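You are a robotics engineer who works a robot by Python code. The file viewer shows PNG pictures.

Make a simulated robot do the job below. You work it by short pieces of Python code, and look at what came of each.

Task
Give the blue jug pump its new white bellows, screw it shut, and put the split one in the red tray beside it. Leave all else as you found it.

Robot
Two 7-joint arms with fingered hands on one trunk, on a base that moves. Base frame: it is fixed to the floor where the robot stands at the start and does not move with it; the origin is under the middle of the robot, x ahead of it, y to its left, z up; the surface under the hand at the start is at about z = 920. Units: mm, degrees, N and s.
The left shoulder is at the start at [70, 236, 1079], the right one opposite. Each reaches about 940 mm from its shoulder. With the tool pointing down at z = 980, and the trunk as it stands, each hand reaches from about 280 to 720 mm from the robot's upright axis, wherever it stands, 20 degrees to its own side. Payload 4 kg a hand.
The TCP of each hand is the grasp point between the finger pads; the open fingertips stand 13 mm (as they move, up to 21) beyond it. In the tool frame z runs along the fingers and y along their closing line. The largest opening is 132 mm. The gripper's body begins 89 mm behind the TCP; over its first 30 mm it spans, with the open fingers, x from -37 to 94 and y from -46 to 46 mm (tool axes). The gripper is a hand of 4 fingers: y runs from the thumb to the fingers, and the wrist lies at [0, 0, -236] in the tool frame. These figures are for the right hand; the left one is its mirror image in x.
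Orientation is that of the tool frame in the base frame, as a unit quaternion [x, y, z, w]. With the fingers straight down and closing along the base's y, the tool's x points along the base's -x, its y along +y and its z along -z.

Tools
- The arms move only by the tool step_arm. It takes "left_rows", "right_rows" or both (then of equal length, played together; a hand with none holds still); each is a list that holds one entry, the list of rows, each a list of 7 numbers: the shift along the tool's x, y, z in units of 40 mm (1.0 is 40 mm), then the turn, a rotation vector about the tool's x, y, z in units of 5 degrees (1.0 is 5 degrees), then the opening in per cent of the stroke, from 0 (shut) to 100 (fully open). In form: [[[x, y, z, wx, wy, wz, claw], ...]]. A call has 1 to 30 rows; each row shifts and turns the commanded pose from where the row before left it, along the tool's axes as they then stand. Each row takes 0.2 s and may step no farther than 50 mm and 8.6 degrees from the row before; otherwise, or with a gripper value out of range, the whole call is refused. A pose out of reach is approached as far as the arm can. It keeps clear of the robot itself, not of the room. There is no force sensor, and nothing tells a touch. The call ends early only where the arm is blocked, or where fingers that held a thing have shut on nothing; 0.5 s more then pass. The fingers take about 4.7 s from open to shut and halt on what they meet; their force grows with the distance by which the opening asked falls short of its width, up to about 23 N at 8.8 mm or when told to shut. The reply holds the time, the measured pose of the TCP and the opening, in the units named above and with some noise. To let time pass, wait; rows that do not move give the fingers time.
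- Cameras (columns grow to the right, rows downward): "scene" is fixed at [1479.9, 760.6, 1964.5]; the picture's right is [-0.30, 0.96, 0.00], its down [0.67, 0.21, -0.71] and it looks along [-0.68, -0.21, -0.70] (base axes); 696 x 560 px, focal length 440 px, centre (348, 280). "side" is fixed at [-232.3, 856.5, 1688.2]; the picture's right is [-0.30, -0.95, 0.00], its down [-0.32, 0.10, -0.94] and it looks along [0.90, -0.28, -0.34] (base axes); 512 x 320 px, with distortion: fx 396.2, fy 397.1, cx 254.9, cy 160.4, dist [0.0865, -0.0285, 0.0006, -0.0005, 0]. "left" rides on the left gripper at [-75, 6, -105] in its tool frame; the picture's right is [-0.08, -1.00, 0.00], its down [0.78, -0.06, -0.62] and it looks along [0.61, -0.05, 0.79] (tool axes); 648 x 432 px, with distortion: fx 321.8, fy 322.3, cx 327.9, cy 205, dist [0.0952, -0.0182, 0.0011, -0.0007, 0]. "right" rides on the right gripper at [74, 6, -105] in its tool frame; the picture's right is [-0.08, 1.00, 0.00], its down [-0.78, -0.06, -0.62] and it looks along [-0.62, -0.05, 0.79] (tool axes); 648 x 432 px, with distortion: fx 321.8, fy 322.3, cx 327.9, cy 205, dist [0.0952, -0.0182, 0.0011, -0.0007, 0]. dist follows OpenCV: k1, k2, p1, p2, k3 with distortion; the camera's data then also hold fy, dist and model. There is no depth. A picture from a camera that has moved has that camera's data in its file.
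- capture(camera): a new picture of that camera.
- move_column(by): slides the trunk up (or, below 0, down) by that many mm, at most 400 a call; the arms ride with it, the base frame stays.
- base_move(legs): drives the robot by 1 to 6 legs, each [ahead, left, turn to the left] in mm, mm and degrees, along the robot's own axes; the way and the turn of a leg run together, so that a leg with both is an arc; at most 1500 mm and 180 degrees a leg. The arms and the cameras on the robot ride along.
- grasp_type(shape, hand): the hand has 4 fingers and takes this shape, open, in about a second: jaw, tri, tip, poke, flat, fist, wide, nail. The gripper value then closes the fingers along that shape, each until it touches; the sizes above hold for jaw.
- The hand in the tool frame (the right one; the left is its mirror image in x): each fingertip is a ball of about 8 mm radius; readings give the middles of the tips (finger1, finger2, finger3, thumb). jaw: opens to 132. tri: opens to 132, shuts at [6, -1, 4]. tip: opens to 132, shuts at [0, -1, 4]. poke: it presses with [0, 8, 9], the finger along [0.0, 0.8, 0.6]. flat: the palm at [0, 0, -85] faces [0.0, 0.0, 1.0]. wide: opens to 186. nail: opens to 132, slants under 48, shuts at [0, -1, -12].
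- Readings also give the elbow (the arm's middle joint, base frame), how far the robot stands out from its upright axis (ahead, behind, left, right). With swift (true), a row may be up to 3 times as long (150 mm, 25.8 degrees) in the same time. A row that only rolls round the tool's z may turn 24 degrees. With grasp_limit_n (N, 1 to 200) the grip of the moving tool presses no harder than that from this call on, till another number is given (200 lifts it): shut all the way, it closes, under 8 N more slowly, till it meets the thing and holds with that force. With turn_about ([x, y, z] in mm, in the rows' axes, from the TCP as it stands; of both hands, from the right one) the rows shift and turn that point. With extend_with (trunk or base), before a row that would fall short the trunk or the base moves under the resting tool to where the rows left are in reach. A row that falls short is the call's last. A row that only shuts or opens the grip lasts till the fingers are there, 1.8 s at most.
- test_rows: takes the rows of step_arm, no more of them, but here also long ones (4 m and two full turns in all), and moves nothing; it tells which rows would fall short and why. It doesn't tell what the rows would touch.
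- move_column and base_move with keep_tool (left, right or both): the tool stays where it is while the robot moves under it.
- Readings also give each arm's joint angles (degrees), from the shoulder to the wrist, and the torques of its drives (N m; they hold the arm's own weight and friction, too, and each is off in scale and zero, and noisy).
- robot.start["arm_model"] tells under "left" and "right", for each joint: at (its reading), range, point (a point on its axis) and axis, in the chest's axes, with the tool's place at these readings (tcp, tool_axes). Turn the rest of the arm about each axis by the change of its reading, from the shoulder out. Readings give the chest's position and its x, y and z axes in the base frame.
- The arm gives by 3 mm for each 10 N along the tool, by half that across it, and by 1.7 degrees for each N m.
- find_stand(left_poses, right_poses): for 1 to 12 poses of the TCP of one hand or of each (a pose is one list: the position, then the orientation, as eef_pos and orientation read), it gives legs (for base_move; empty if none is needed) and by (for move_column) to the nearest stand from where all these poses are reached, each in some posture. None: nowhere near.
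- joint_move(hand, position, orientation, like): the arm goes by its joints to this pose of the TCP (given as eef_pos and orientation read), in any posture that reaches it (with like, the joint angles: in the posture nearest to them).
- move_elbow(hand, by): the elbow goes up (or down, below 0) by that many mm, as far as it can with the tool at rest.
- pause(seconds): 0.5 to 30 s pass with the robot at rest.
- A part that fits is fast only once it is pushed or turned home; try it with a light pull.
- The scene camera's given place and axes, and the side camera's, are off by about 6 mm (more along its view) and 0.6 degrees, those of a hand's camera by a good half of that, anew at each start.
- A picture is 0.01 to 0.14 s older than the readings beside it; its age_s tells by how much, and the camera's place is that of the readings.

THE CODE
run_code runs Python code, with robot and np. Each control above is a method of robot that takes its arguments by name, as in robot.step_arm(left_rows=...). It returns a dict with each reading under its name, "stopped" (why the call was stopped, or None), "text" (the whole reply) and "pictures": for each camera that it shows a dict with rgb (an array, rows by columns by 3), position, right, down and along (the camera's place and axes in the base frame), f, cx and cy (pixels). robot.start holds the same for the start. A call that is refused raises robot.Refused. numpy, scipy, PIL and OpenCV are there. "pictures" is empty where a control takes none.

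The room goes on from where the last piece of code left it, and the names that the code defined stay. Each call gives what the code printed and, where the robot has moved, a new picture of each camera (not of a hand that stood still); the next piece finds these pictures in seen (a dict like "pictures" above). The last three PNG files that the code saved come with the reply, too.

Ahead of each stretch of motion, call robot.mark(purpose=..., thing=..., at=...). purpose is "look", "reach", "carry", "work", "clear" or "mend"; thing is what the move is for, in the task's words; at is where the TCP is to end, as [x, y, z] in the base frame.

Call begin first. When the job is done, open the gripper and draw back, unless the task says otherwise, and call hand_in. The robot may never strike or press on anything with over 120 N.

Request:
begin()

```text
The code runs in /workdir/runs/start0.
time: 0.0
left_eef_pos: [531.8, 172.0, 1136.2]
left_orientation: [0.0, 1.0, -0.001, -0.001]
left_width: 131.6
left_shape: jaw
left_fingertips: [[-23.0, 73.3, 5.3], [0.1, 73.5, 5.3], [22.5, 74.2, 4.7], [0.3, -75.8, 3.8]]
left_joint angles: [155.0, 6.6, -143.7, 75.0, -83.3, 70.3, -141.1]
left_joint torques: [15.34, 1.32, 2.63, -6.98, 0.18, -0.09, -0.01]
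left_elbow: [239.4, 256.3, 1380.8]
right_eef_pos: [522.9, -197.3, 1115.3]
right_orientation: [0.0, 1.0, 0.0, 0.0]
right_width: 131.8
right_shape: jaw
right_fingertips: [[22.6, 73.5, 4.8], [0.1, 74.4, 5.4], [-22.8, 73.8, 4.5], [0.1, -74.4, 3.1]]
right_joint angles: [154.1, 14.7, -138.2, 81.9, -83.7, 62.3, 42.7]
right_joint torques: [14.0, -0.77, 4.03, -4.17, -0.27, -0.04, 0.17]
right_elbow: [241.2, -303.4, 1373.9]
trunk travel left (down, up): [-558.0, 382.0]
robot x, y, heading: [-2.6, 0.3, -0.1]
stands out: [633.0, 288.0, 334.0, 385.0]
chest position: [3.5, -1.0, 1078.8]
chest axes: [[1.0, 0.0, -0.0033], [0.0, 1.0, 0.0002], [0.0033, -0.0002, 1.0]]
at 0 s; pictures: scene, right, left, side
```

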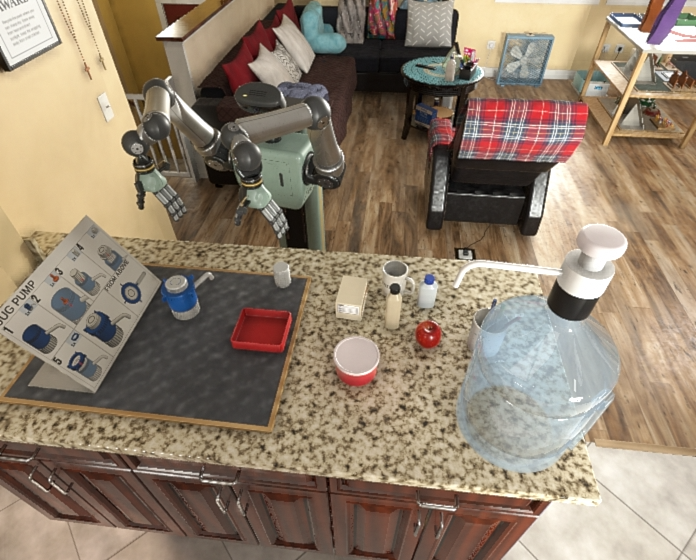

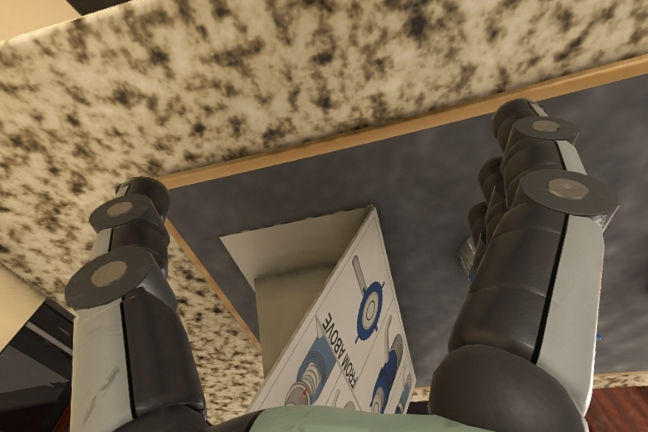

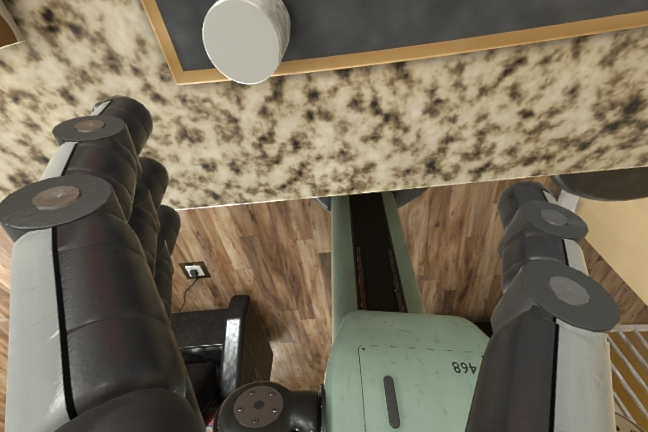

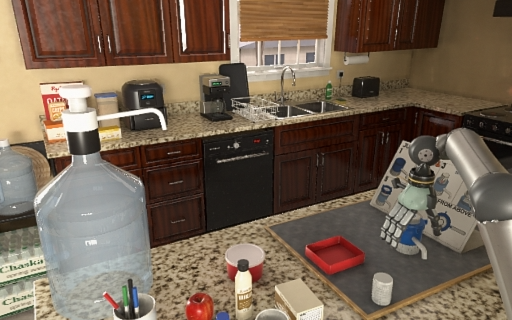

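```python
from PIL import Image
import cv2
print(robot.start.keys())
P=robot.start['pictures']
for k,v in P.items():
    print(k,{a:b for a,b in v.items() if a!='rgb'})
def crop(pic,box,s,name):
    im=Image.fromarray(pic['rgb'] if isinstance(pic,dict) else pic).crop(box)
    im=im.resize((int(im.width*s),int(im.height*s)),Image.LANCZOS); im.save(name)
crop(P['scene'],(0,200,180,410),6,'a.png')
crop(P['scene'],(140,240,320,370),6,'b.png')
crop(P['side'],(350,130,512,320),6,'c.png')
print(robot.start['arm_model'])
```

```text
dict_keys(['stopped', 'text', 'time', 'left_eef_pos', 'left_orientation', 'left_width', 'left_shape', 'left_fingertips', 'left_joint angles', 'left_joint torques', 'left_elbow', 'right_eef_pos', 'right_orientation', 'right_width', 'right_shape', 'right_fingertips', 'right_joint angles', 'right_joint torques', 'right_elbow', 'trunk travel left (down, up)', 'robot x, y, heading', 'stands out', 'chest position', 'chest axes', 'pictures', 'arm_model'])
scene {'position': array([1479.9,  760.6, 1964.5]), 'right': array([-0.2954,  0.9554,  0.    ]), 'down': array([ 0.6713,  0.2076, -0.7115]), 'along': array([-0.6798, -0.2102, -0.7026]), 'f': 440.1, 'cx': 348.0, 'cy': 280.0, 'age_s': 0.086}
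right {'position': array([ 450.8, -192.1, 1218.9]), 'right': array([7.73e-02, 9.97e-01, 3.00e-04]), 'down': array([ 0.7854, -0.0611,  0.6159]), 'along': array([ 0.6141, -0.0474, -0.7878]), 'f': 321.8, 'cx': 327.9, 'cy': 205.0, 'fy': 322.3, 'dist': array([ 0.0952, -0.0182,  0.0011, -0.0007,  0.    ]), 'model': 'radial', 'age_s': 0.103}
left {'position': array([ 608.3,  177.5, 1241.4]), 'right': array([ 0.077 , -0.997 , -0.0017]), 'down': array([-0.7837, -0.0615,  0.6181]), 'along': array([-0.6164, -0.0463, -0.7862]), 'f': 321.8, 'cx': 327.9, 'cy': 205.0, 'fy': 322.3, 'dist': array([ 0.0952, -0.0182,  0.0011, -0.0007,  0.    ]), 'model': 'radial', 'age_s': 0.085}
side {'position': array([-232.3,  856.5, 1688.2]), 'right': array([-0.2998, -0.954 ,  0.    ]), 'down': array([-0.3204,  0.1007, -0.9419]), 'along': array([ 0.8986, -0.2824, -0.3359]), 'f': 396.2, 'cx': 254.9, 'cy': 160.4, 'fy': 397.1, 'dist': array([ 0.0865, -0.0285,  0.0006, -0.0005,  0.    ]), 'model': 'radial', 'age_s': 0.076}
{'left': {'at': [154.99, 6.57, -143.74, 75.04, -83.35, 70.29, -141.14], 'range': [[-66.0, 170.0], [-23.0, 147.0], [-147.0, 147.0], [2.0, 144.0], [-84.0, 84.0], [-115.0, 115.0], [-172.0, 172.0]], 'point': [[66.4, 162.4, 0.5], [66.4, 235.7, 0.5], [109.9, 247.6, 94.4], [235.1, 257.0, 305.0], [477.6, 114.5, 324.8], [524.1, 172.0, 298.6], [524.3, 172.0, 243.6]], 'axis': [[0.0, -1.0, 0.0002], [-0.9076, 0.0001, 0.4198], [-0.417, -0.1145, -0.9016], [0.4981, 0.801, -0.3321], [-0.2067, -0.2623, -0.9426], [-0.7788, 0.6273, -0.0038], [-0.0051, -0.0003, 1.0]], 'slides': [False, False, False, False, False, False, False], 'tcp': [525.3, 172.1, 62.2], 'tool_axes': [[-1.0, -0.0001, -0.0051], [-0.0001, 1.0, 0.0003], [0.0051, 0.0003, -1.0]]}, 'right': {'at': [154.14, 14.68, -138.21, 81.94, -83.73, 62.3, 42.71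], 'range': [[-66.0, 170.0], [-23.0, 147.0], [-147.0, 147.0], [2.0, 144.0], [-84.0, 84.0], [-115.0, 115.0], [-172.0, 172.0]], 'point': [[66.4, -162.1, 0.5], [66.4, -235.3, 0.5], [110.1, -261.7, 91.4], [235.4, -303.1, 298.0], [468.3, -144.9, 312.8], [515.6, -196.0, 276.6], [515.9, -196.1, 221.6]], 'axis': [[0.0, -1.0, 0.0002], [0.9013, -0.0001, -0.4332], [0.419, -0.2533, 0.8719], [-0.5188, 0.7213, 0.4589], [0.3104, -0.3412, 0.8873], [0.7352, 0.6779, 0.0035], [0.0053, -0.0006, -1.0]], 'slides': [False, False, False, False, False, False, False], 'tcp': [516.8, -196.2, 40.2], 'tool_axes': [[-1.0, 0.0006, -0.0053], [0.0006, 1.0, -0.0006], [0.0053, -0.0006, -1.0]]}}
at 0 s; pictures: a.png, b.png, c.png
```

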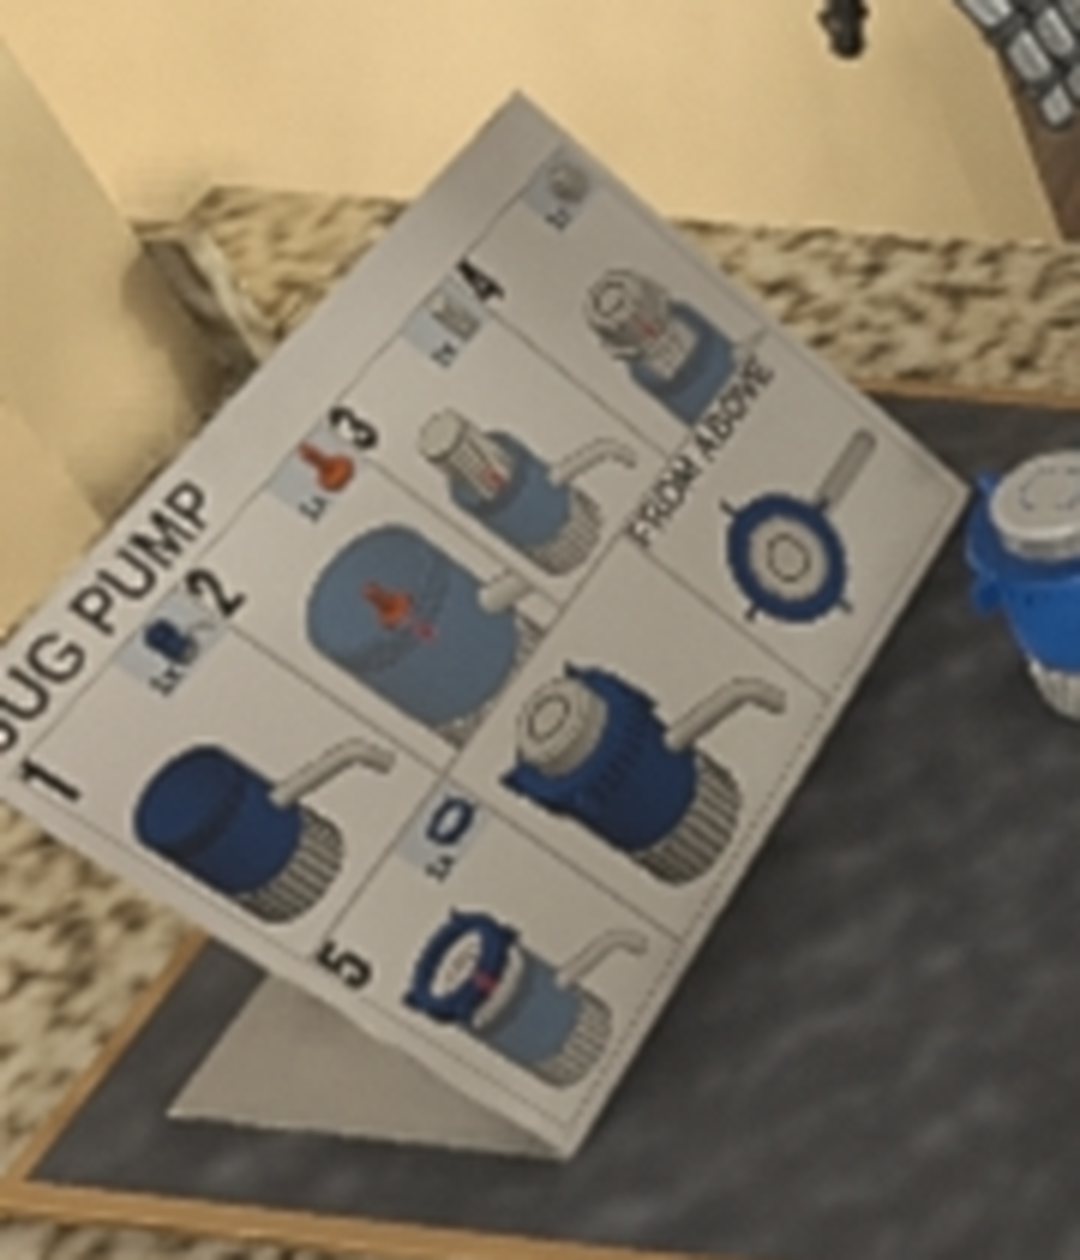

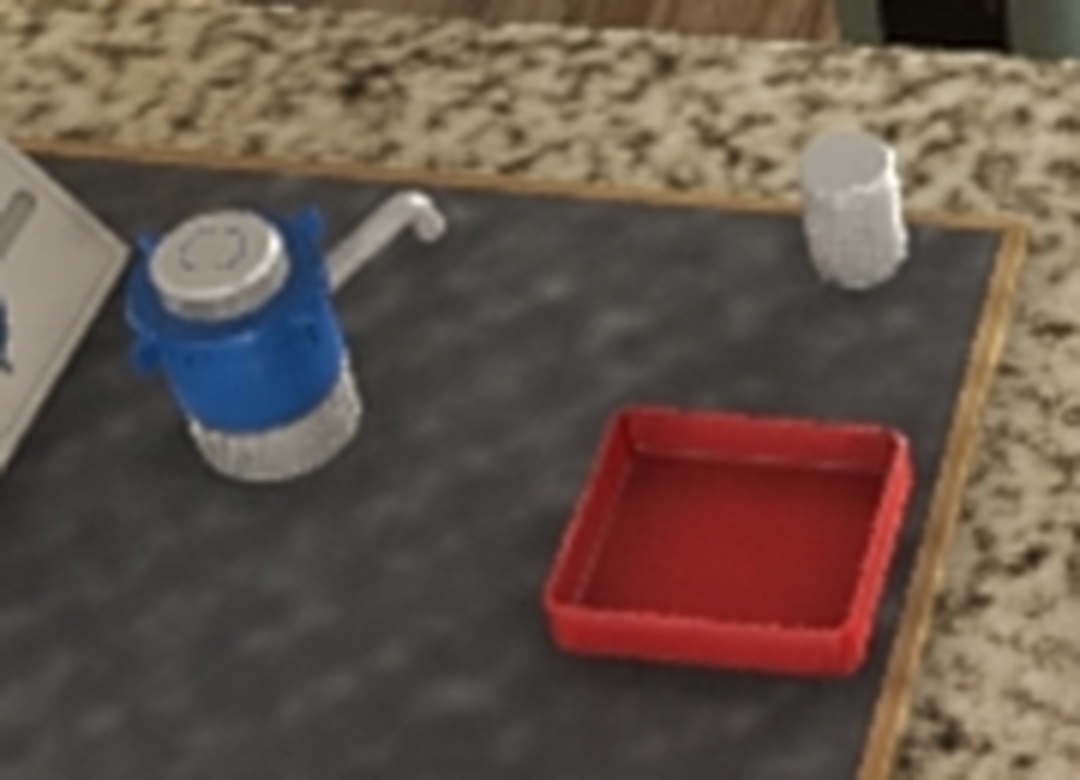

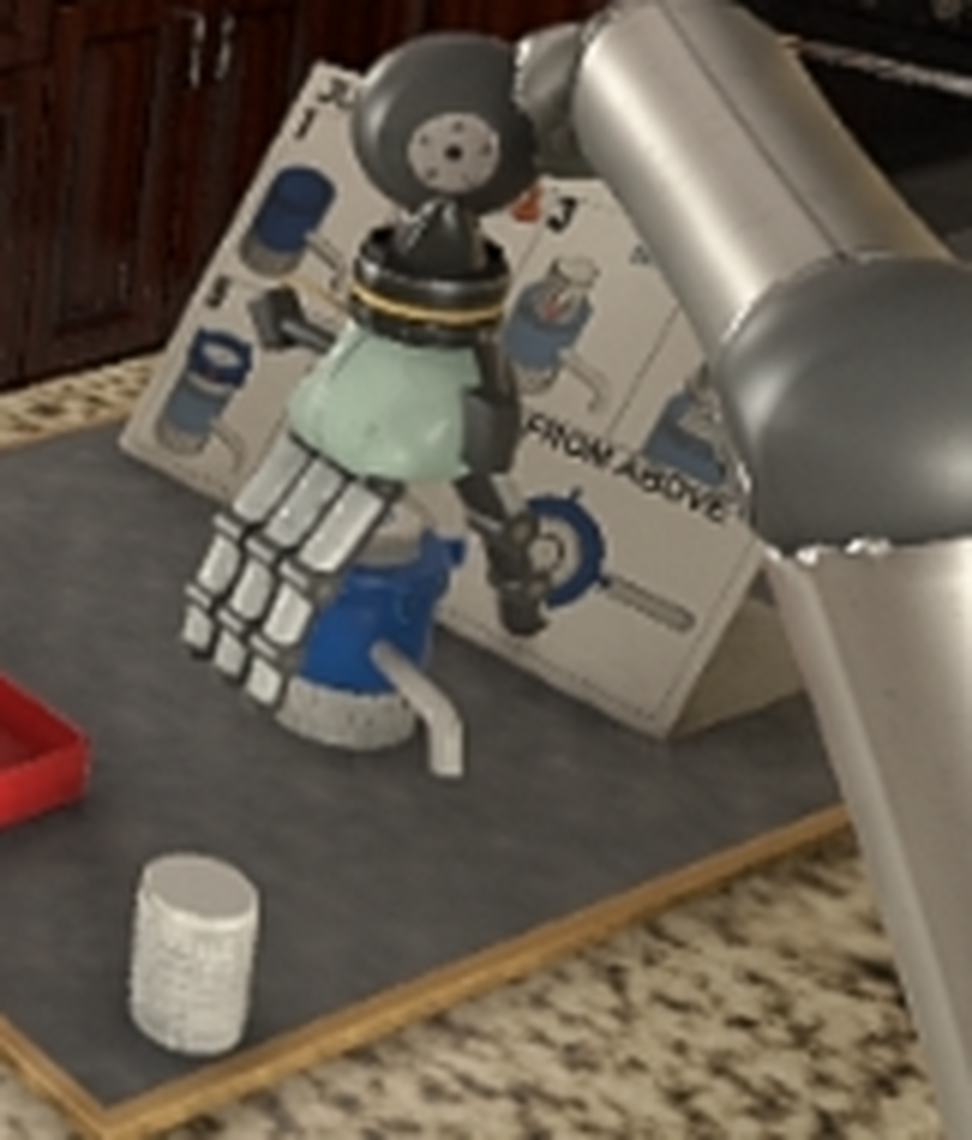

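```python
from scipy.spatial.transform import Rotation as Rot
from scipy.optimize import least_squares
np.set_printoptions(precision=1,suppress=True,linewidth=160)
def K(p): return np.array([[p['f'],0,p['cx']],[0,p.get('fy',p['f']),p['cy']],[0,0,1.]])
def D(p): return np.array(p.get('dist',np.zeros(5)),float)
def Rc(p): return np.array([p['right'],p['down'],p['along']],float)
def ray(p,u,v):
    x=cv2.undistortPoints(np.array([[[u,v]]],float),K(p),D(p))[0,0]
    d=Rc(p).T@np.array([x[0],x[1],1.]); return np.array(p['position'],float),d/np.linalg.norm(d)
def onz(p,u,v,z):
    o,d=ray(p,u,v); return o+d*(z-o[2])/d[2]
def proj(p,X):
    X=np.atleast_2d(np.array(X,float)); c=(X-p['position'])@Rc(p).T
    return cv2.projectPoints(c,np.zeros(3),np.zeros(3),K(p),D(p))[0][:,0]
def tri(*obs):
    A=np.zeros((3,3));b=np.zeros(3);rs=[]
    for p,u,v in obs:
        o,d=ray(p,u,v);M=np.eye(3)-np.outer(d,d);A+=M;b+=M@o;rs.append((o,M))
    X=np.linalg.solve(A,b); return X,[round(float(np.linalg.norm(M@(X-o))),1) for o,M in rs]
def avg(cam,n=8):
    global last
    ims=[];ps=[]
    for i in range(n):
        last=robot.capture(camera=cam); p=last['pictures'][cam]; ims.append(p['rgb'].astype(float)); ps.append(p)
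    q=dict(p); q['rgb']=np.mean(ims,0).round().astype(np.uint8)
    for k in ('position','right','down','along'): q[k]=np.mean([a[k] for a in ps],0)
    return q
from PIL import ImageDraw
def gcrop(pic,box,s,name,step=10,pts=None,gamma=1):
    a=pic['rgb']
    if gamma!=1: a=(255*(a/255.)**gamma).astype(np.uint8)
    im=Image.fromarray(a).crop(box); im=im.resize((int(im.width*s),int(im.height*s)),Image.BICUBIC)
    d=ImageDraw.Draw(im)
    for u in range((box[0]//step+1)*step,box[2],step):
        x=(u+.5-box[0])*s; d.line([x,0,x,8],fill=(255,255,0)); d.text((x+2,8),str(u),fill=(255,255,0))
        for v in range((box[1]//step+1)*step,box[3],step):
            y=(v+.5-box[1])*s; d.ellipse([x-1,y-1,x+1,y+1],fill=(255,255,0))
    for v in range((box[1]//step+1)*step,box[3],step):
        y=(v+.5-box[1])*s; d.line([0,y,8,y],fill=(255,255,0)); d.text((10,y-5),str(v),fill=(255,255,0))
    if pts is not None:
        for u,v in proj(pic,pts):
            x=(u+.5-box[0])*s;y=(v+.5-box[1])*s; d.ellipse([x-1.5,y-1.5,x+1.5,y+1.5],fill=(255,0,255))
    im.save(name)
S0=avg('scene');D0=avg('side');L0=avg('left');R0=avg('right')
print(last['text'])
gcrop(S0,(150,260,225,330),14,'a.png')
gcrop(D0,(365,205,440,312),11,'b.png')
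# rectify card
src=np.float32([[-14,325],[86,215],[161.5,281],[94.5,393]])
dst=np.float32([[0,0],[1200,0],[1200,900],[0,900]])
Image.fromarray(cv2.warpPerspective(S0['rgb'],cv2.getPerspectiveTransform(src,dst),(1200,900),flags=cv2.INTER_CUBIC)).save('c.png')
```

```text
taken
at 0 s; pictures: a.png, b.png, c.png
```

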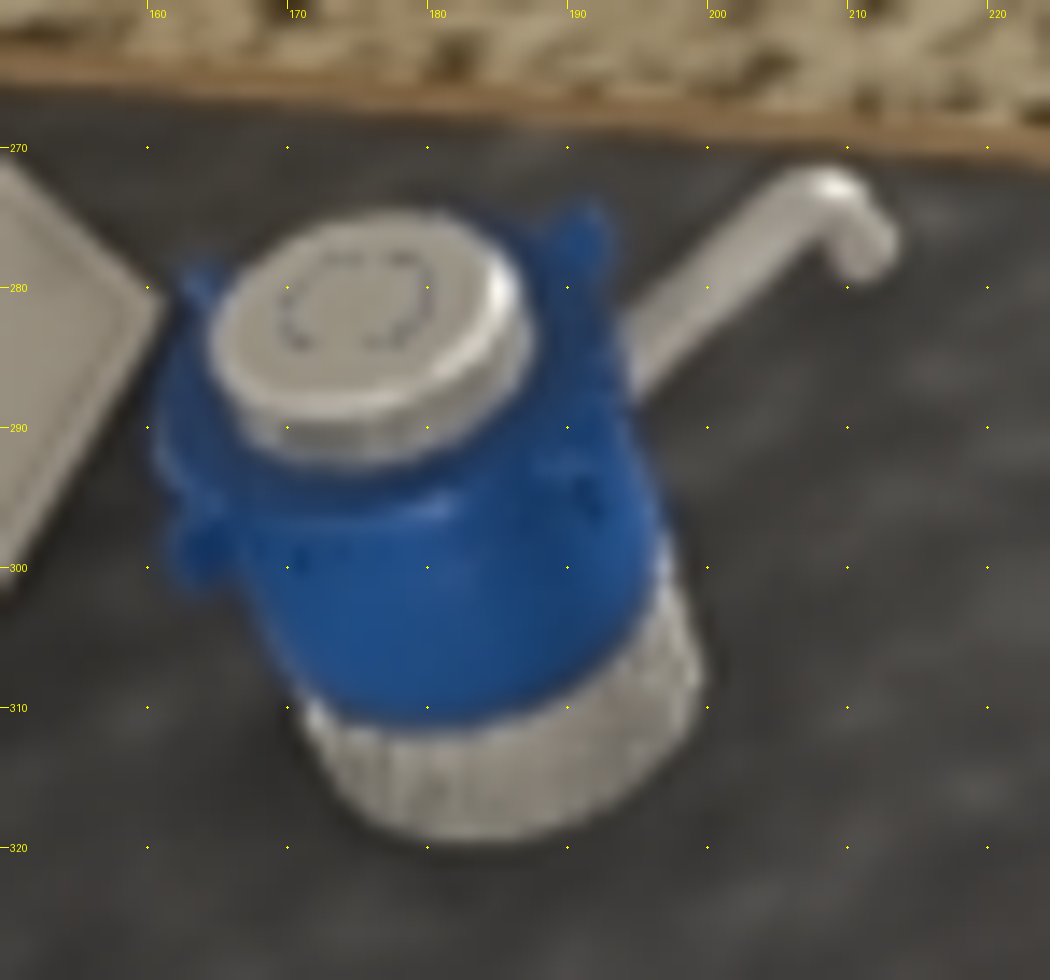

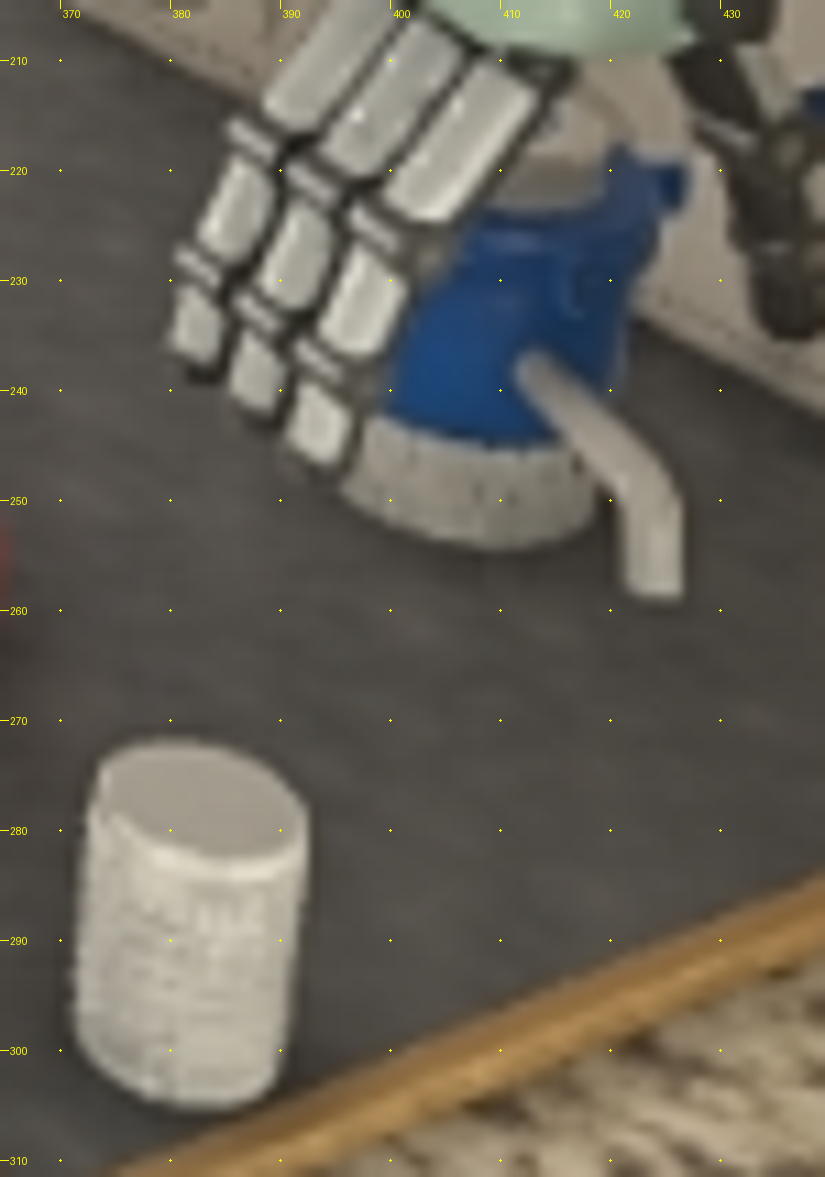

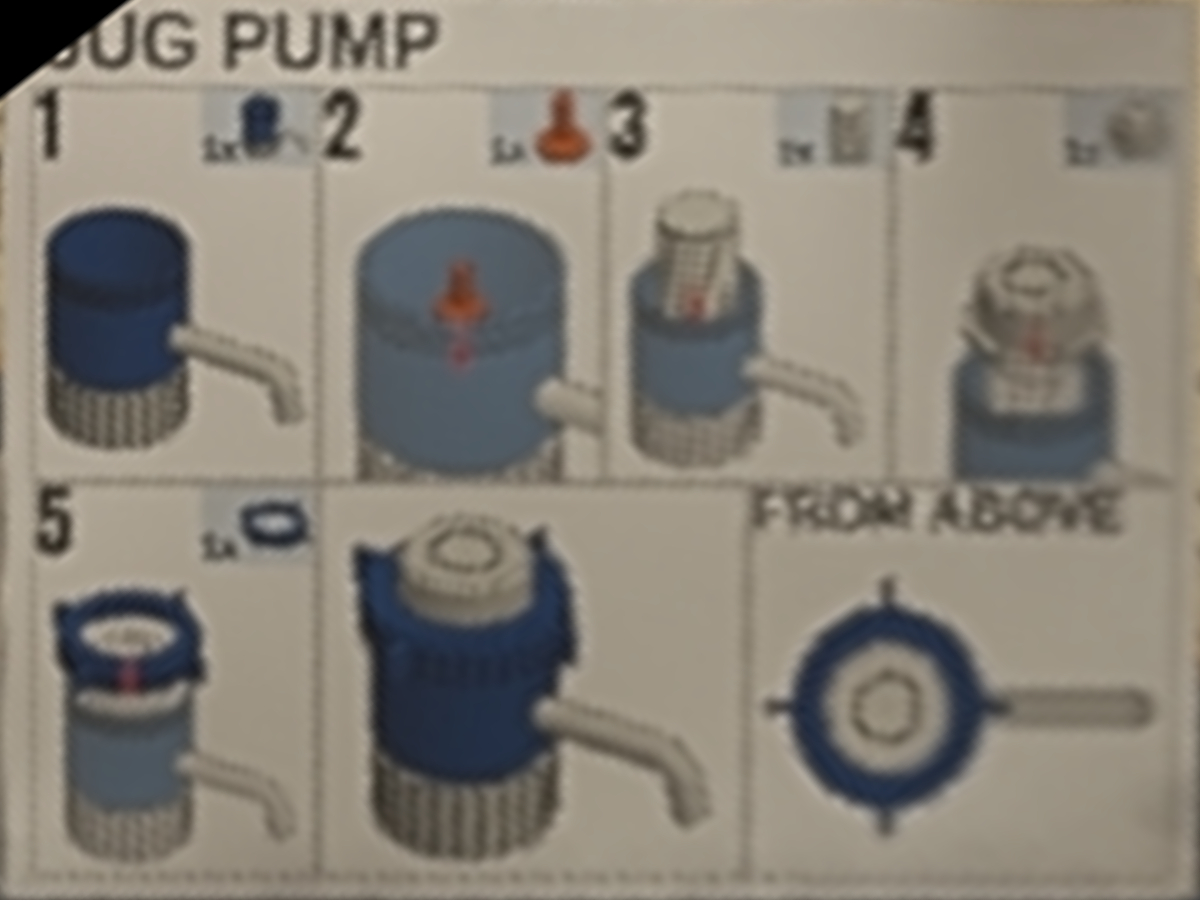

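```python
gcrop(S0,(220,250,320,360),10,'a.png')
gcrop(D0,(260,190,510,320),5,'b.png')
gcrop(L0,(130,0,330,110),6,'c.png')
print('spout tip',tri((S0,211.3,277.8),(D0,424,258)))
print('spout knee',tri((S0,208.5,273.5),(D0,423.5,249)))
print('btn top',tri((S0,175,281),(D0,412,215.5)))
print('base',onz(S0,185.5,308,920),onz(D0,407,247.5,920))
print('card', onz(S0,161.5,281,920),onz(S0,94.5,393,920),onz(R0,374,205,920),onz(R0,220,237,920),onz(S0,28,386,920), tri((S0,161.5,281),(R0,374,205),(D0,461,253)))
```

```text
spout tip (array([640.9,  36.1, 978.1]), [6.3, 6.3])
spout knee (array([ 648.4,   36.6, 1005. ]), [7.0, 7.0])
btn top (array([ 755. ,    2.5, 1062.2]), [6.4, 6.4])
base [742.4  -7.2 920. ] [787.7 -28.8 920. ]
card [ 659.5 -151.   920. ] [1082.   -73.8  920. ] [ 688. -156.  920.] [ 724.2 -349.7  920. ] [1117.4 -261.1  920. ] (array([ 674.1, -149.2,  938.2]), [11.7, 8.9, 7.3])
at 0 s; pictures: a.png, b.png, c.png
```

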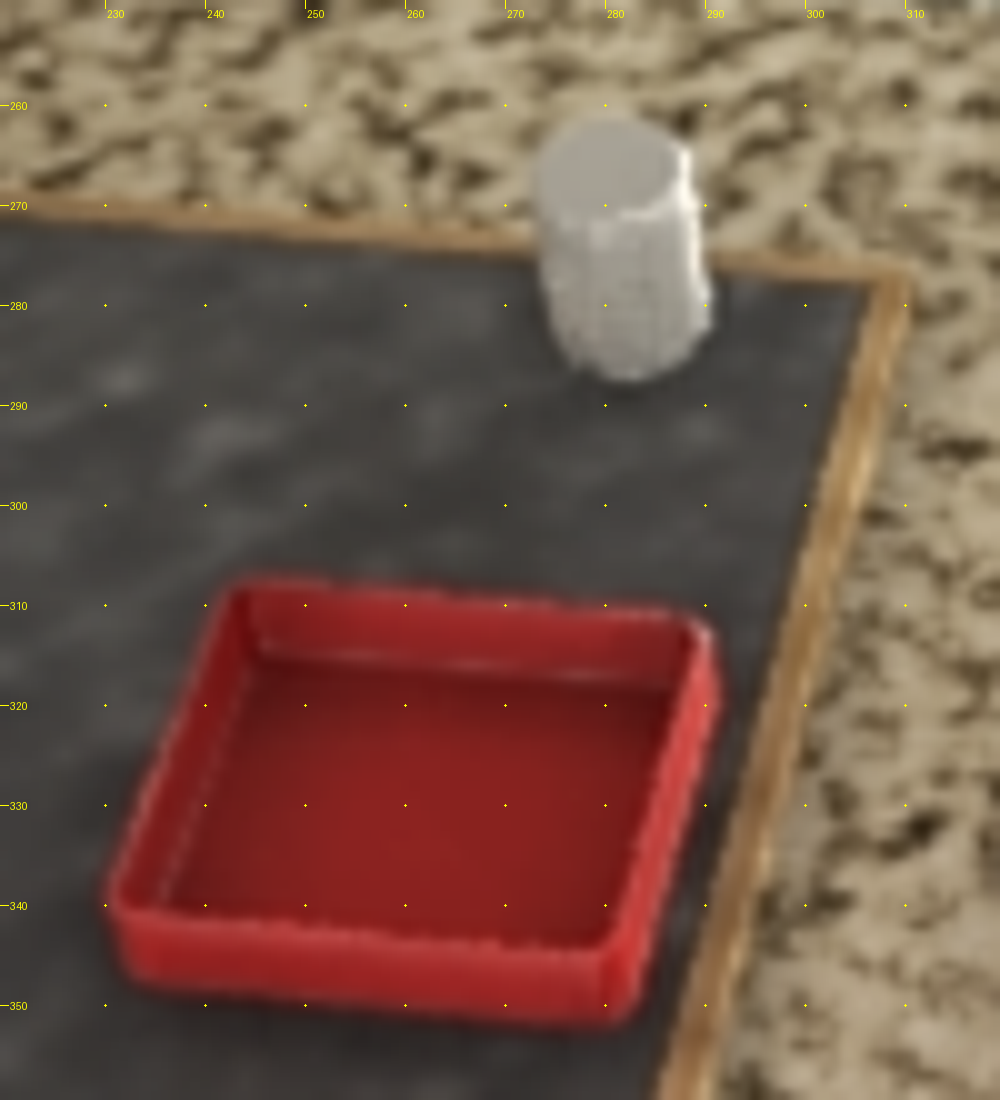

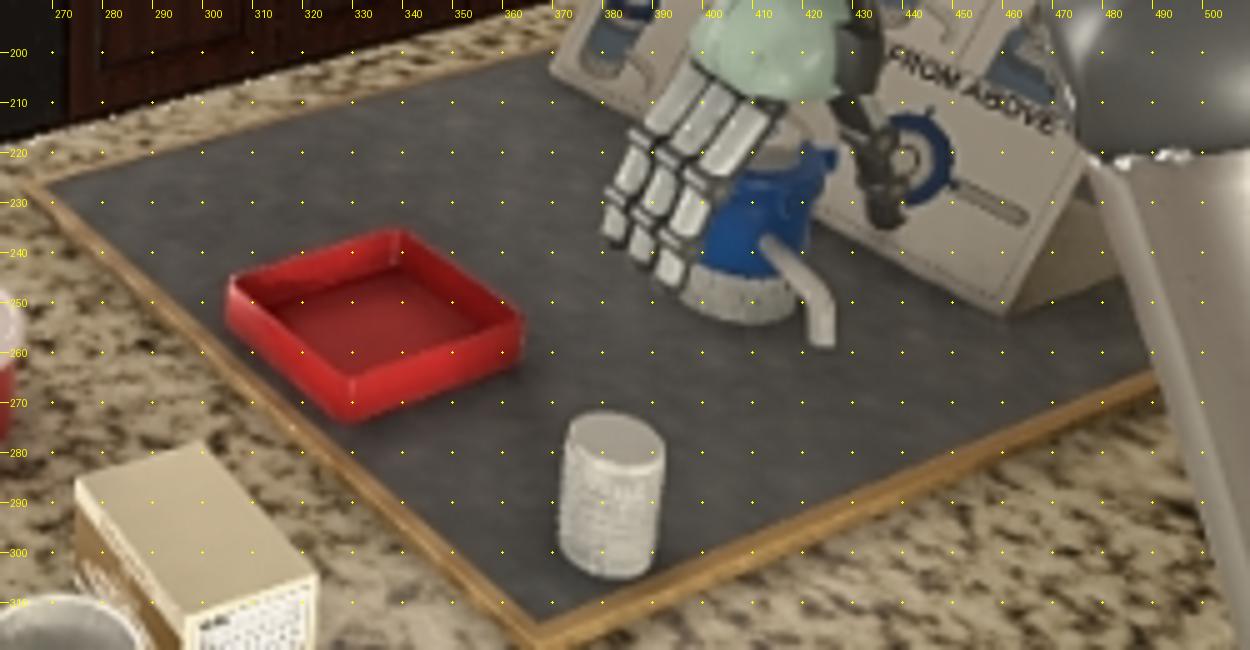

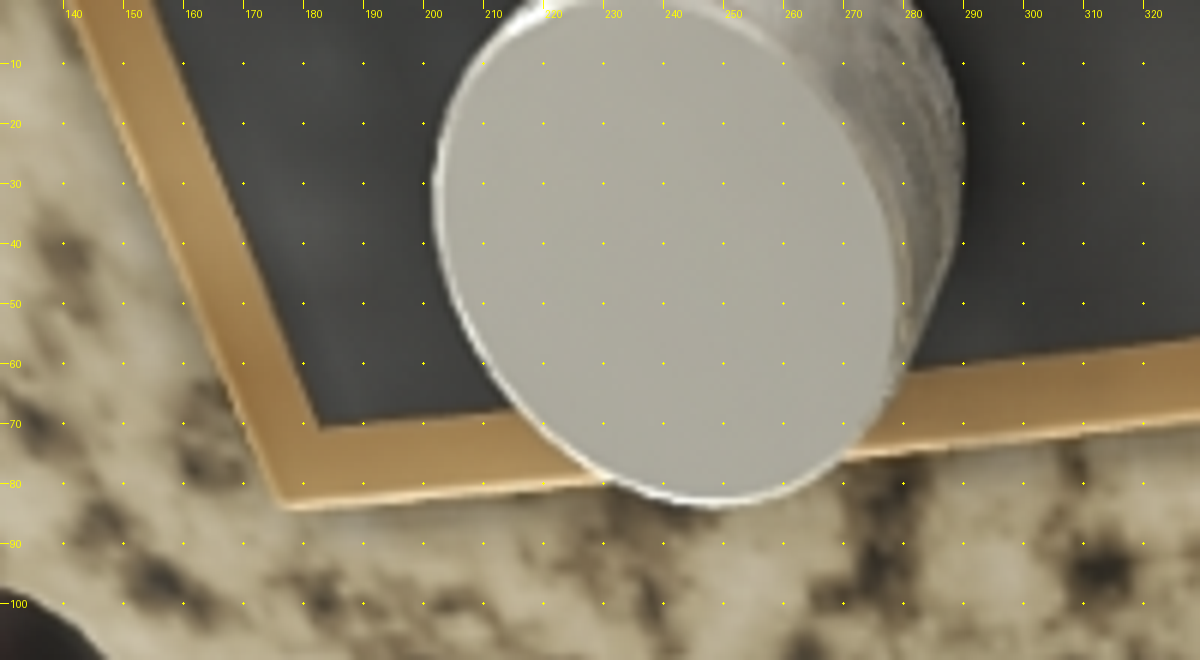

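```python
gcrop(S0,(0,230,140,290),9,'a.png')
gcrop(S0,(0,360,300,450),4.5,'b.png')
gcrop(R0,(140,150,420,290),4.5,'c.png')
print('board corner inner',tri((S0,306.3,278),(D0,367,314),(L0,182.7,71)))
print('bellows top',tri((S0,280.5,266.5),(D0,382.8,277.3),(L0,241.5,42)))
print('tray',tri((S0,290,311),(D0,329.5,265.5)),tri((S0,242,307.5),(D0,364,253)),tri((S0,230,340.5),(D0,339,235.5)),tri((S0,281,345),(D0,305.5,245)))
print('card',tri((S0,94.5,393),(D0,370,204)))
```

```text
board corner inner (array([512.7, 307.5, 934.6]), [8.2, 6.1, 7.7])
bellows top (array([ 555.4,  238.3, 1005.6]), [9.8, 5.8, 7.9])
tray (array([695.3, 331.1, 973.2]), [5.7, 5.7]) (array([726. , 189.8, 973.2]), [3.3, 3.3]) (array([847.6, 213. , 972. ]), [4.2, 4.2]) (array([820.5, 355.1, 974.6]), [6.7, 6.7])
card (array([1087.1,  -65.7,  940.3]), [6.4, 6.4])
at 0 s; pictures: a.png, b.png, c.png
```

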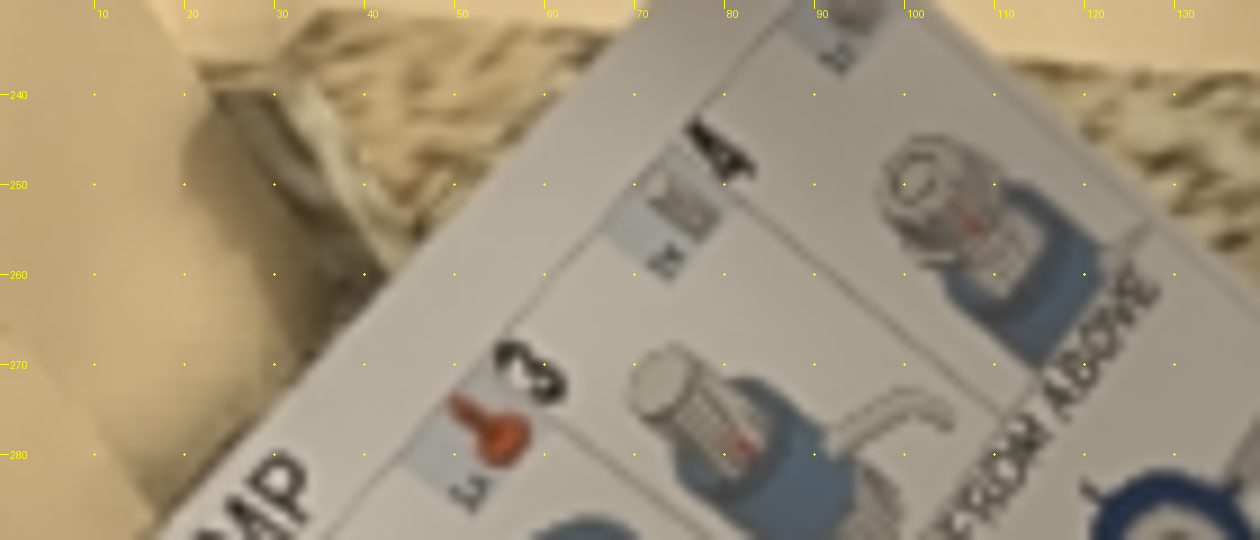

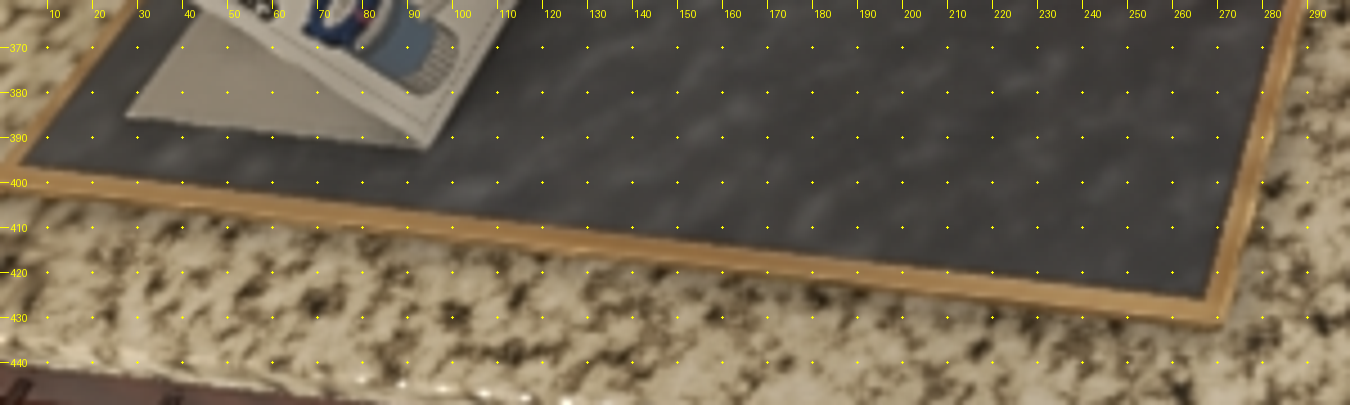

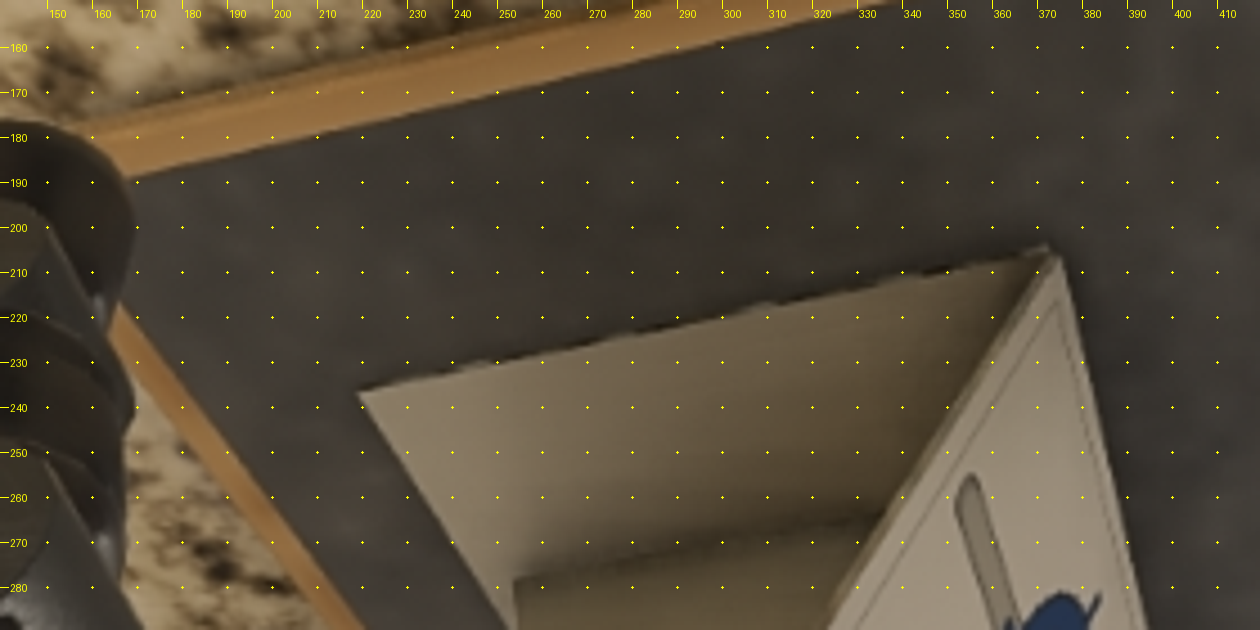

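```python
st=robot.start
def pose(r,h): return np.array(r[h+'_eef_pos'],float),Rot.from_quat(r[h+'_orientation'])
def tips(r,h):
    p,R=pose(r,h); return p+R.apply(np.array(r[h+'_fingertips']))
def wrist(r,h):
    p,R=pose(r,h); return p+R.apply([0,0,-236])
pts=np.vstack([tips(st,'left'),tips(st,'right'),wrist(st,'left'),wrist(st,'right')])
gcrop(S0,(115,125,300,250),7,'a.png',pts=pts)
gcrop(D0,(370,130,460,260),9,'b.png',pts=pts)
gcrop(L0,(0,0,648,432),2,'c.png',step=50,pts=pts[:4])
print(proj(S0,pts),proj(D0,pts))
```

```text
[[275.1 235.2]
 [278.3 230.6]
 [281.4 226.1]
 [234.  221.3]
 [179.6 209.2]
 [176.  213.3]
 [171.8 217. ]
 [136.9 204.9]
 [243.2 154.8]
 [131.  141. ]] [[385.3 240. ]
 [390.6 244.5]
 [395.8 248.9]
 [439.1 235.6]
 [513.9 237. ]
 [506.3 233.2]
 [499.3 228.9]
 [548.2 225.2]
 [427.4 153.8]
 [548.3 148.9]]
at 0 s; pictures: a.png, b.png, c.png
```

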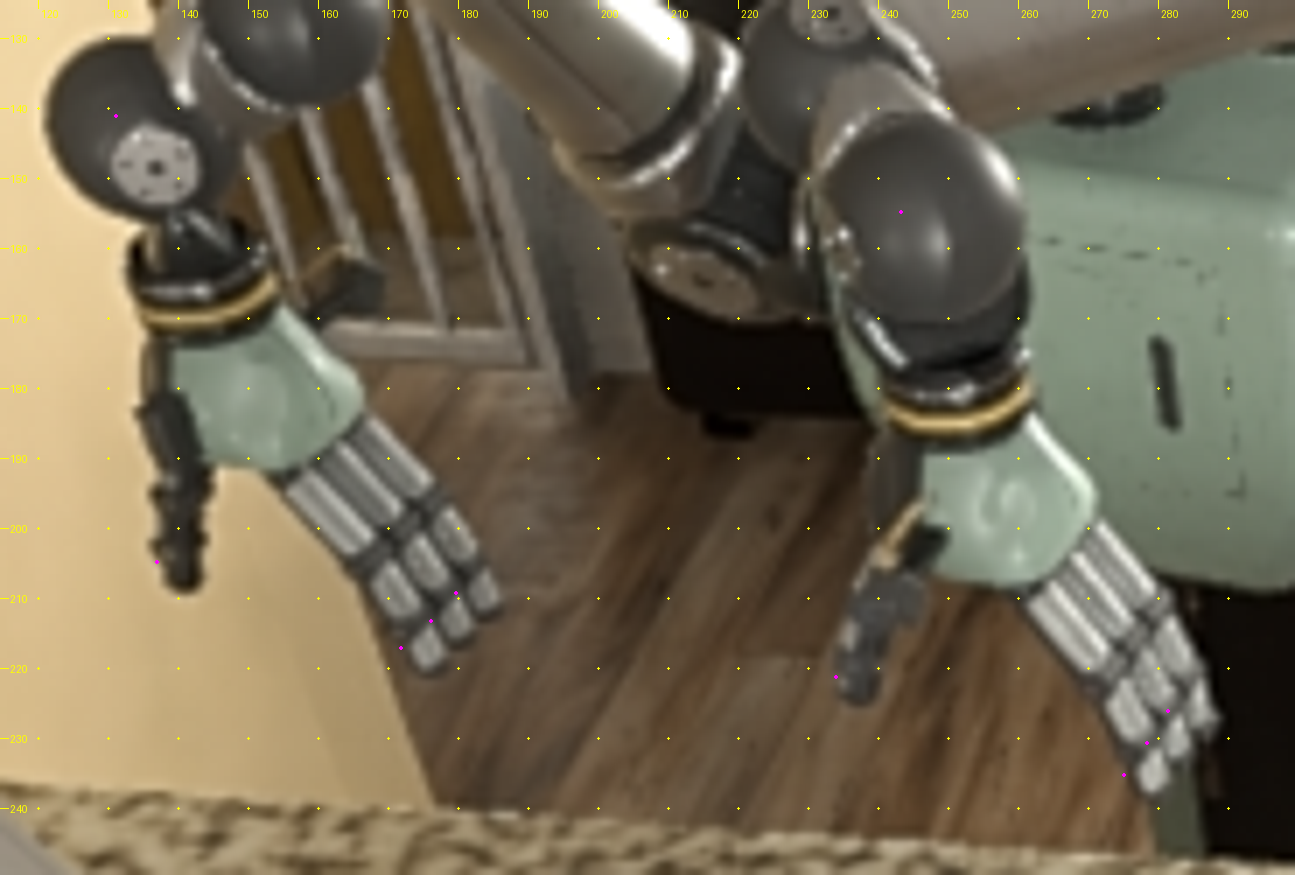

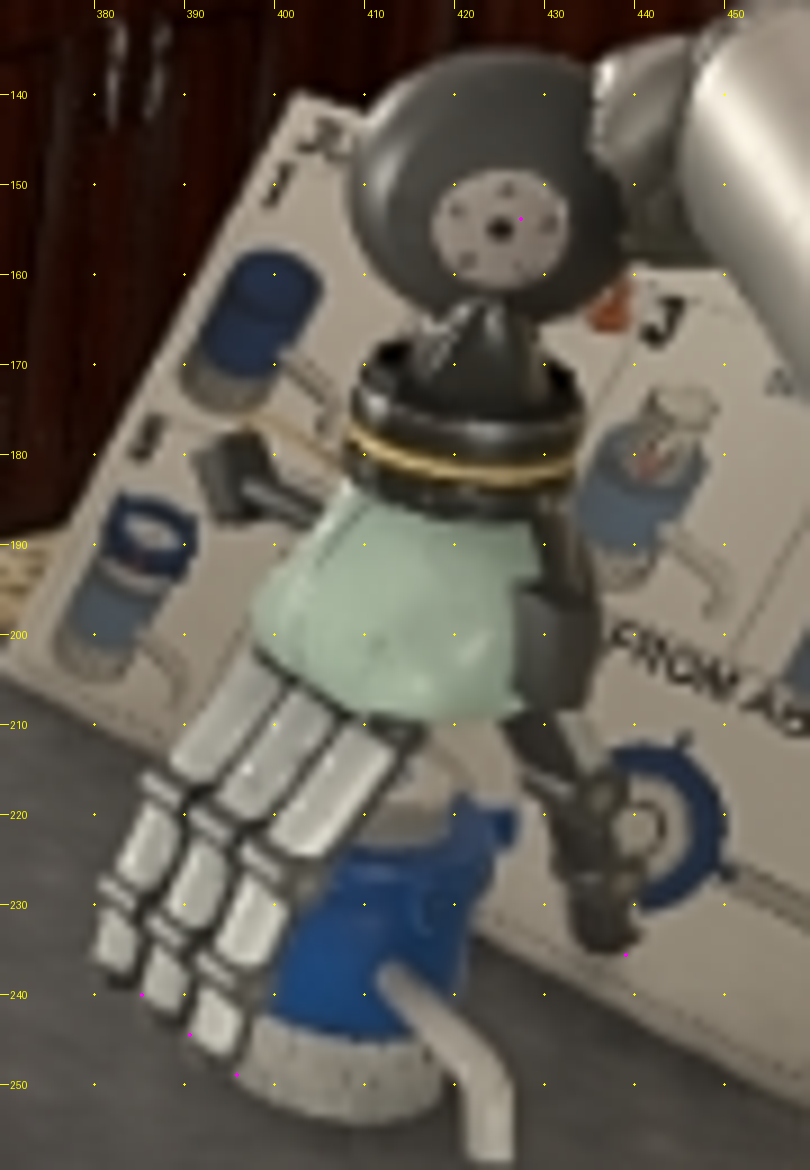

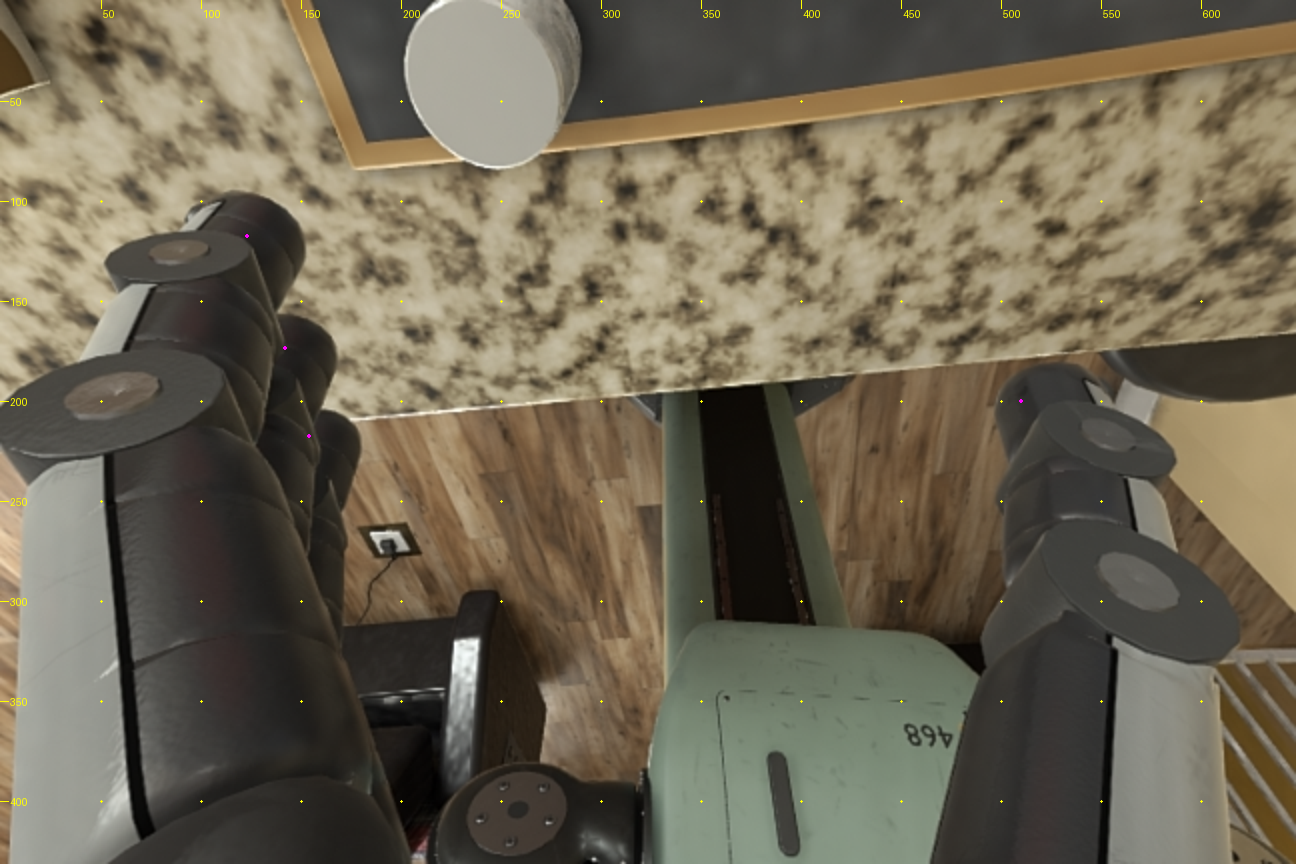

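```python
CORR={k:np.zeros(6) for k in ('scene','side','left','right')}
def fix(p,cam,c=None):
    c=CORR[cam] if c is None else c
    R=Rc(p); U,_,Vt=np.linalg.svd(R); R=U@Vt
    q=dict(p); q['position']=np.array(p['position'])+R.T@c[:3]
    R2=Rot.from_rotvec(np.radians(c[3:])).as_matrix()@R
    q['right'],q['down'],q['along']=R2; return q
raw={'S':(S0,'scene'),'D':(D0,'side'),'L':(L0,'left'),'R':(R0,'right')}
tl=tips(st,'left');tr=tips(st,'right')
known=[('S',tl[3],237.2,222.0),('S',tl[0],278.2,235.8),('S',tr[3],140.6,206.7),('S',tr[2],175.3,218.6),('D',tl[3],436.6,232.3),('D',tl[2],393.5,245.3),('D',tl[0],383,236.6)]
free={'bc':[('S',306.3,278),('D',367,314),('L',182.7,71)],
'bc2':[('S',267.3,426),('D',269,226.3)],
'c1':[('S',161.5,281),('R',374.5,206),('D',460.3,252.6)],
'c2':[('S',94.5,393),('D',369.7,204)],
'bel':[('S',280.5,266.5),('D',382.8,277.3),('L',241.5,42)],
't1':[('S',290,311),('D',329.5,265.5)],'t2':[('S',242,307.5),('D',364,253)],'t3':[('S',230,340.5),('D',339,235.5)],'t4':[('S',281,345),('D',305.5,245)],
'sp':[('S',211.3,277.8),('D',424,258)]}
names=list(free)
X0=[tri(*[(raw[c][0],u,v) for c,u,v in free[n]])[0] for n in names]
cams=['scene','side','left','right']
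def res(x):
    C={k:x[6*i:6*i+6] for i,k in enumerate(cams)}; X=x[24:].reshape(-1,3)
    Pq={k:fix(p,c,C[c]) for k,(p,c) in raw.items()}
    r=[]
    for k in cams:
        s=1 if k in('scene','side') else .55
        r+=list(C[k]/(s*np.array([4,4,7,.4,.4,.4])))
    for c,Xk,u,v in known: r+=list((proj(Pq[c],Xk)[0]-[u,v])/.7)
    for n,Xk in zip(names,X):
        for c,u,v in free[n]: r+=list((proj(Pq[c],Xk)[0]-[u,v])/(.5 if c in 'SD' else 1))
    r+=[(X[0,2]-X[1,2])/.5,(X[2,2]-X[3,2])/.5,(X[0,2]-X[2,2]+1.5)/2]
    return np.array(r)
sol=least_squares(res,np.r_[np.zeros(24),np.ravel(X0)])
for i,k in enumerate(cams): CORR[k]=sol.x[6*i:6*i+6]; print(k,np.round(CORR[k],2).tolist())
for n,X in zip(names,sol.x[24:].reshape(-1,3)): print(n,X)
print(sol.fun)
S=fix(S0,'scene');Dd=fix(D0,'side');Lf=fix(L0,'left');Rf=fix(R0,'right')
print('btn top',tri((S,175,281),(Dd,412,215.5)))
print('counter edge',onz(Lf,180,209,920),onz(Lf,640,167,920))
```

```text
scene [-1.73, -0.75, 1.07, -0.02, 0.39, -0.23]
side [1.17, 2.57, -10.15, 0.13, -0.07, -0.18]
left [-1.21, -0.77, -1.02, -0.09, 0.06, -0.03]
right [1.74, -2.62, -0.8, -0.16, -0.11, 0.02]
bc [510.4 303.4 931. ]
bc2 [1037.2  400.   931. ]
c1 [ 672.7 -154.2  934.5]
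c2 [1087.9  -77.4  934.3]
bel [ 554.3  233.2 1000.9]
t1 [692.9 322.1 965.5]
t2 [723.8 179.2 965.6]
t3 [846.1 202.7 964.6]
t4 [818.8 346.7 967. ]
sp [637.8  23.6 970.1]
[-0.4 -0.2  0.2 -0.1  1.  -0.6  0.3  0.6 -1.5  0.3 -0.2 -0.4 -0.5 -0.4 -0.3 -0.4  0.3 -0.1  0.8 -1.2 -0.2 -0.7 -0.5  0.1  0.3  0.3  0.5  0.2  0.  -0.5  0.3
 -0.4 -0.3  0.1  0.   0.4  0.2  0.4  1.  -1.   0.6 -0.2  0.1 -0.6 -0.6 -0.5 -1.   0.1 -1.   1.   0.4 -0.6  0.2  0.8 -0.  -0.4 -0.3 -0.8 -1.1  0.4 -0.5  0.1
 -0.2  0.4 -0.1 -0.1 -0.1  0.   1.1  1.   1.3 -0.9  0.6  0.5  0.8 -0.5 -0.6 -0.4 -0.8  0.4 -0.2 -0.2 -0.2  0.2  0.1  0.2 -1. ]
btn top (array([ 752.8,   -9.8, 1055.5]), [1.0, 1.0])
counter edge [337.2 345.6 920. ] [ 437.4 -176.1  920. ]
at 0 s; pictures: none, as the robot has not moved
```

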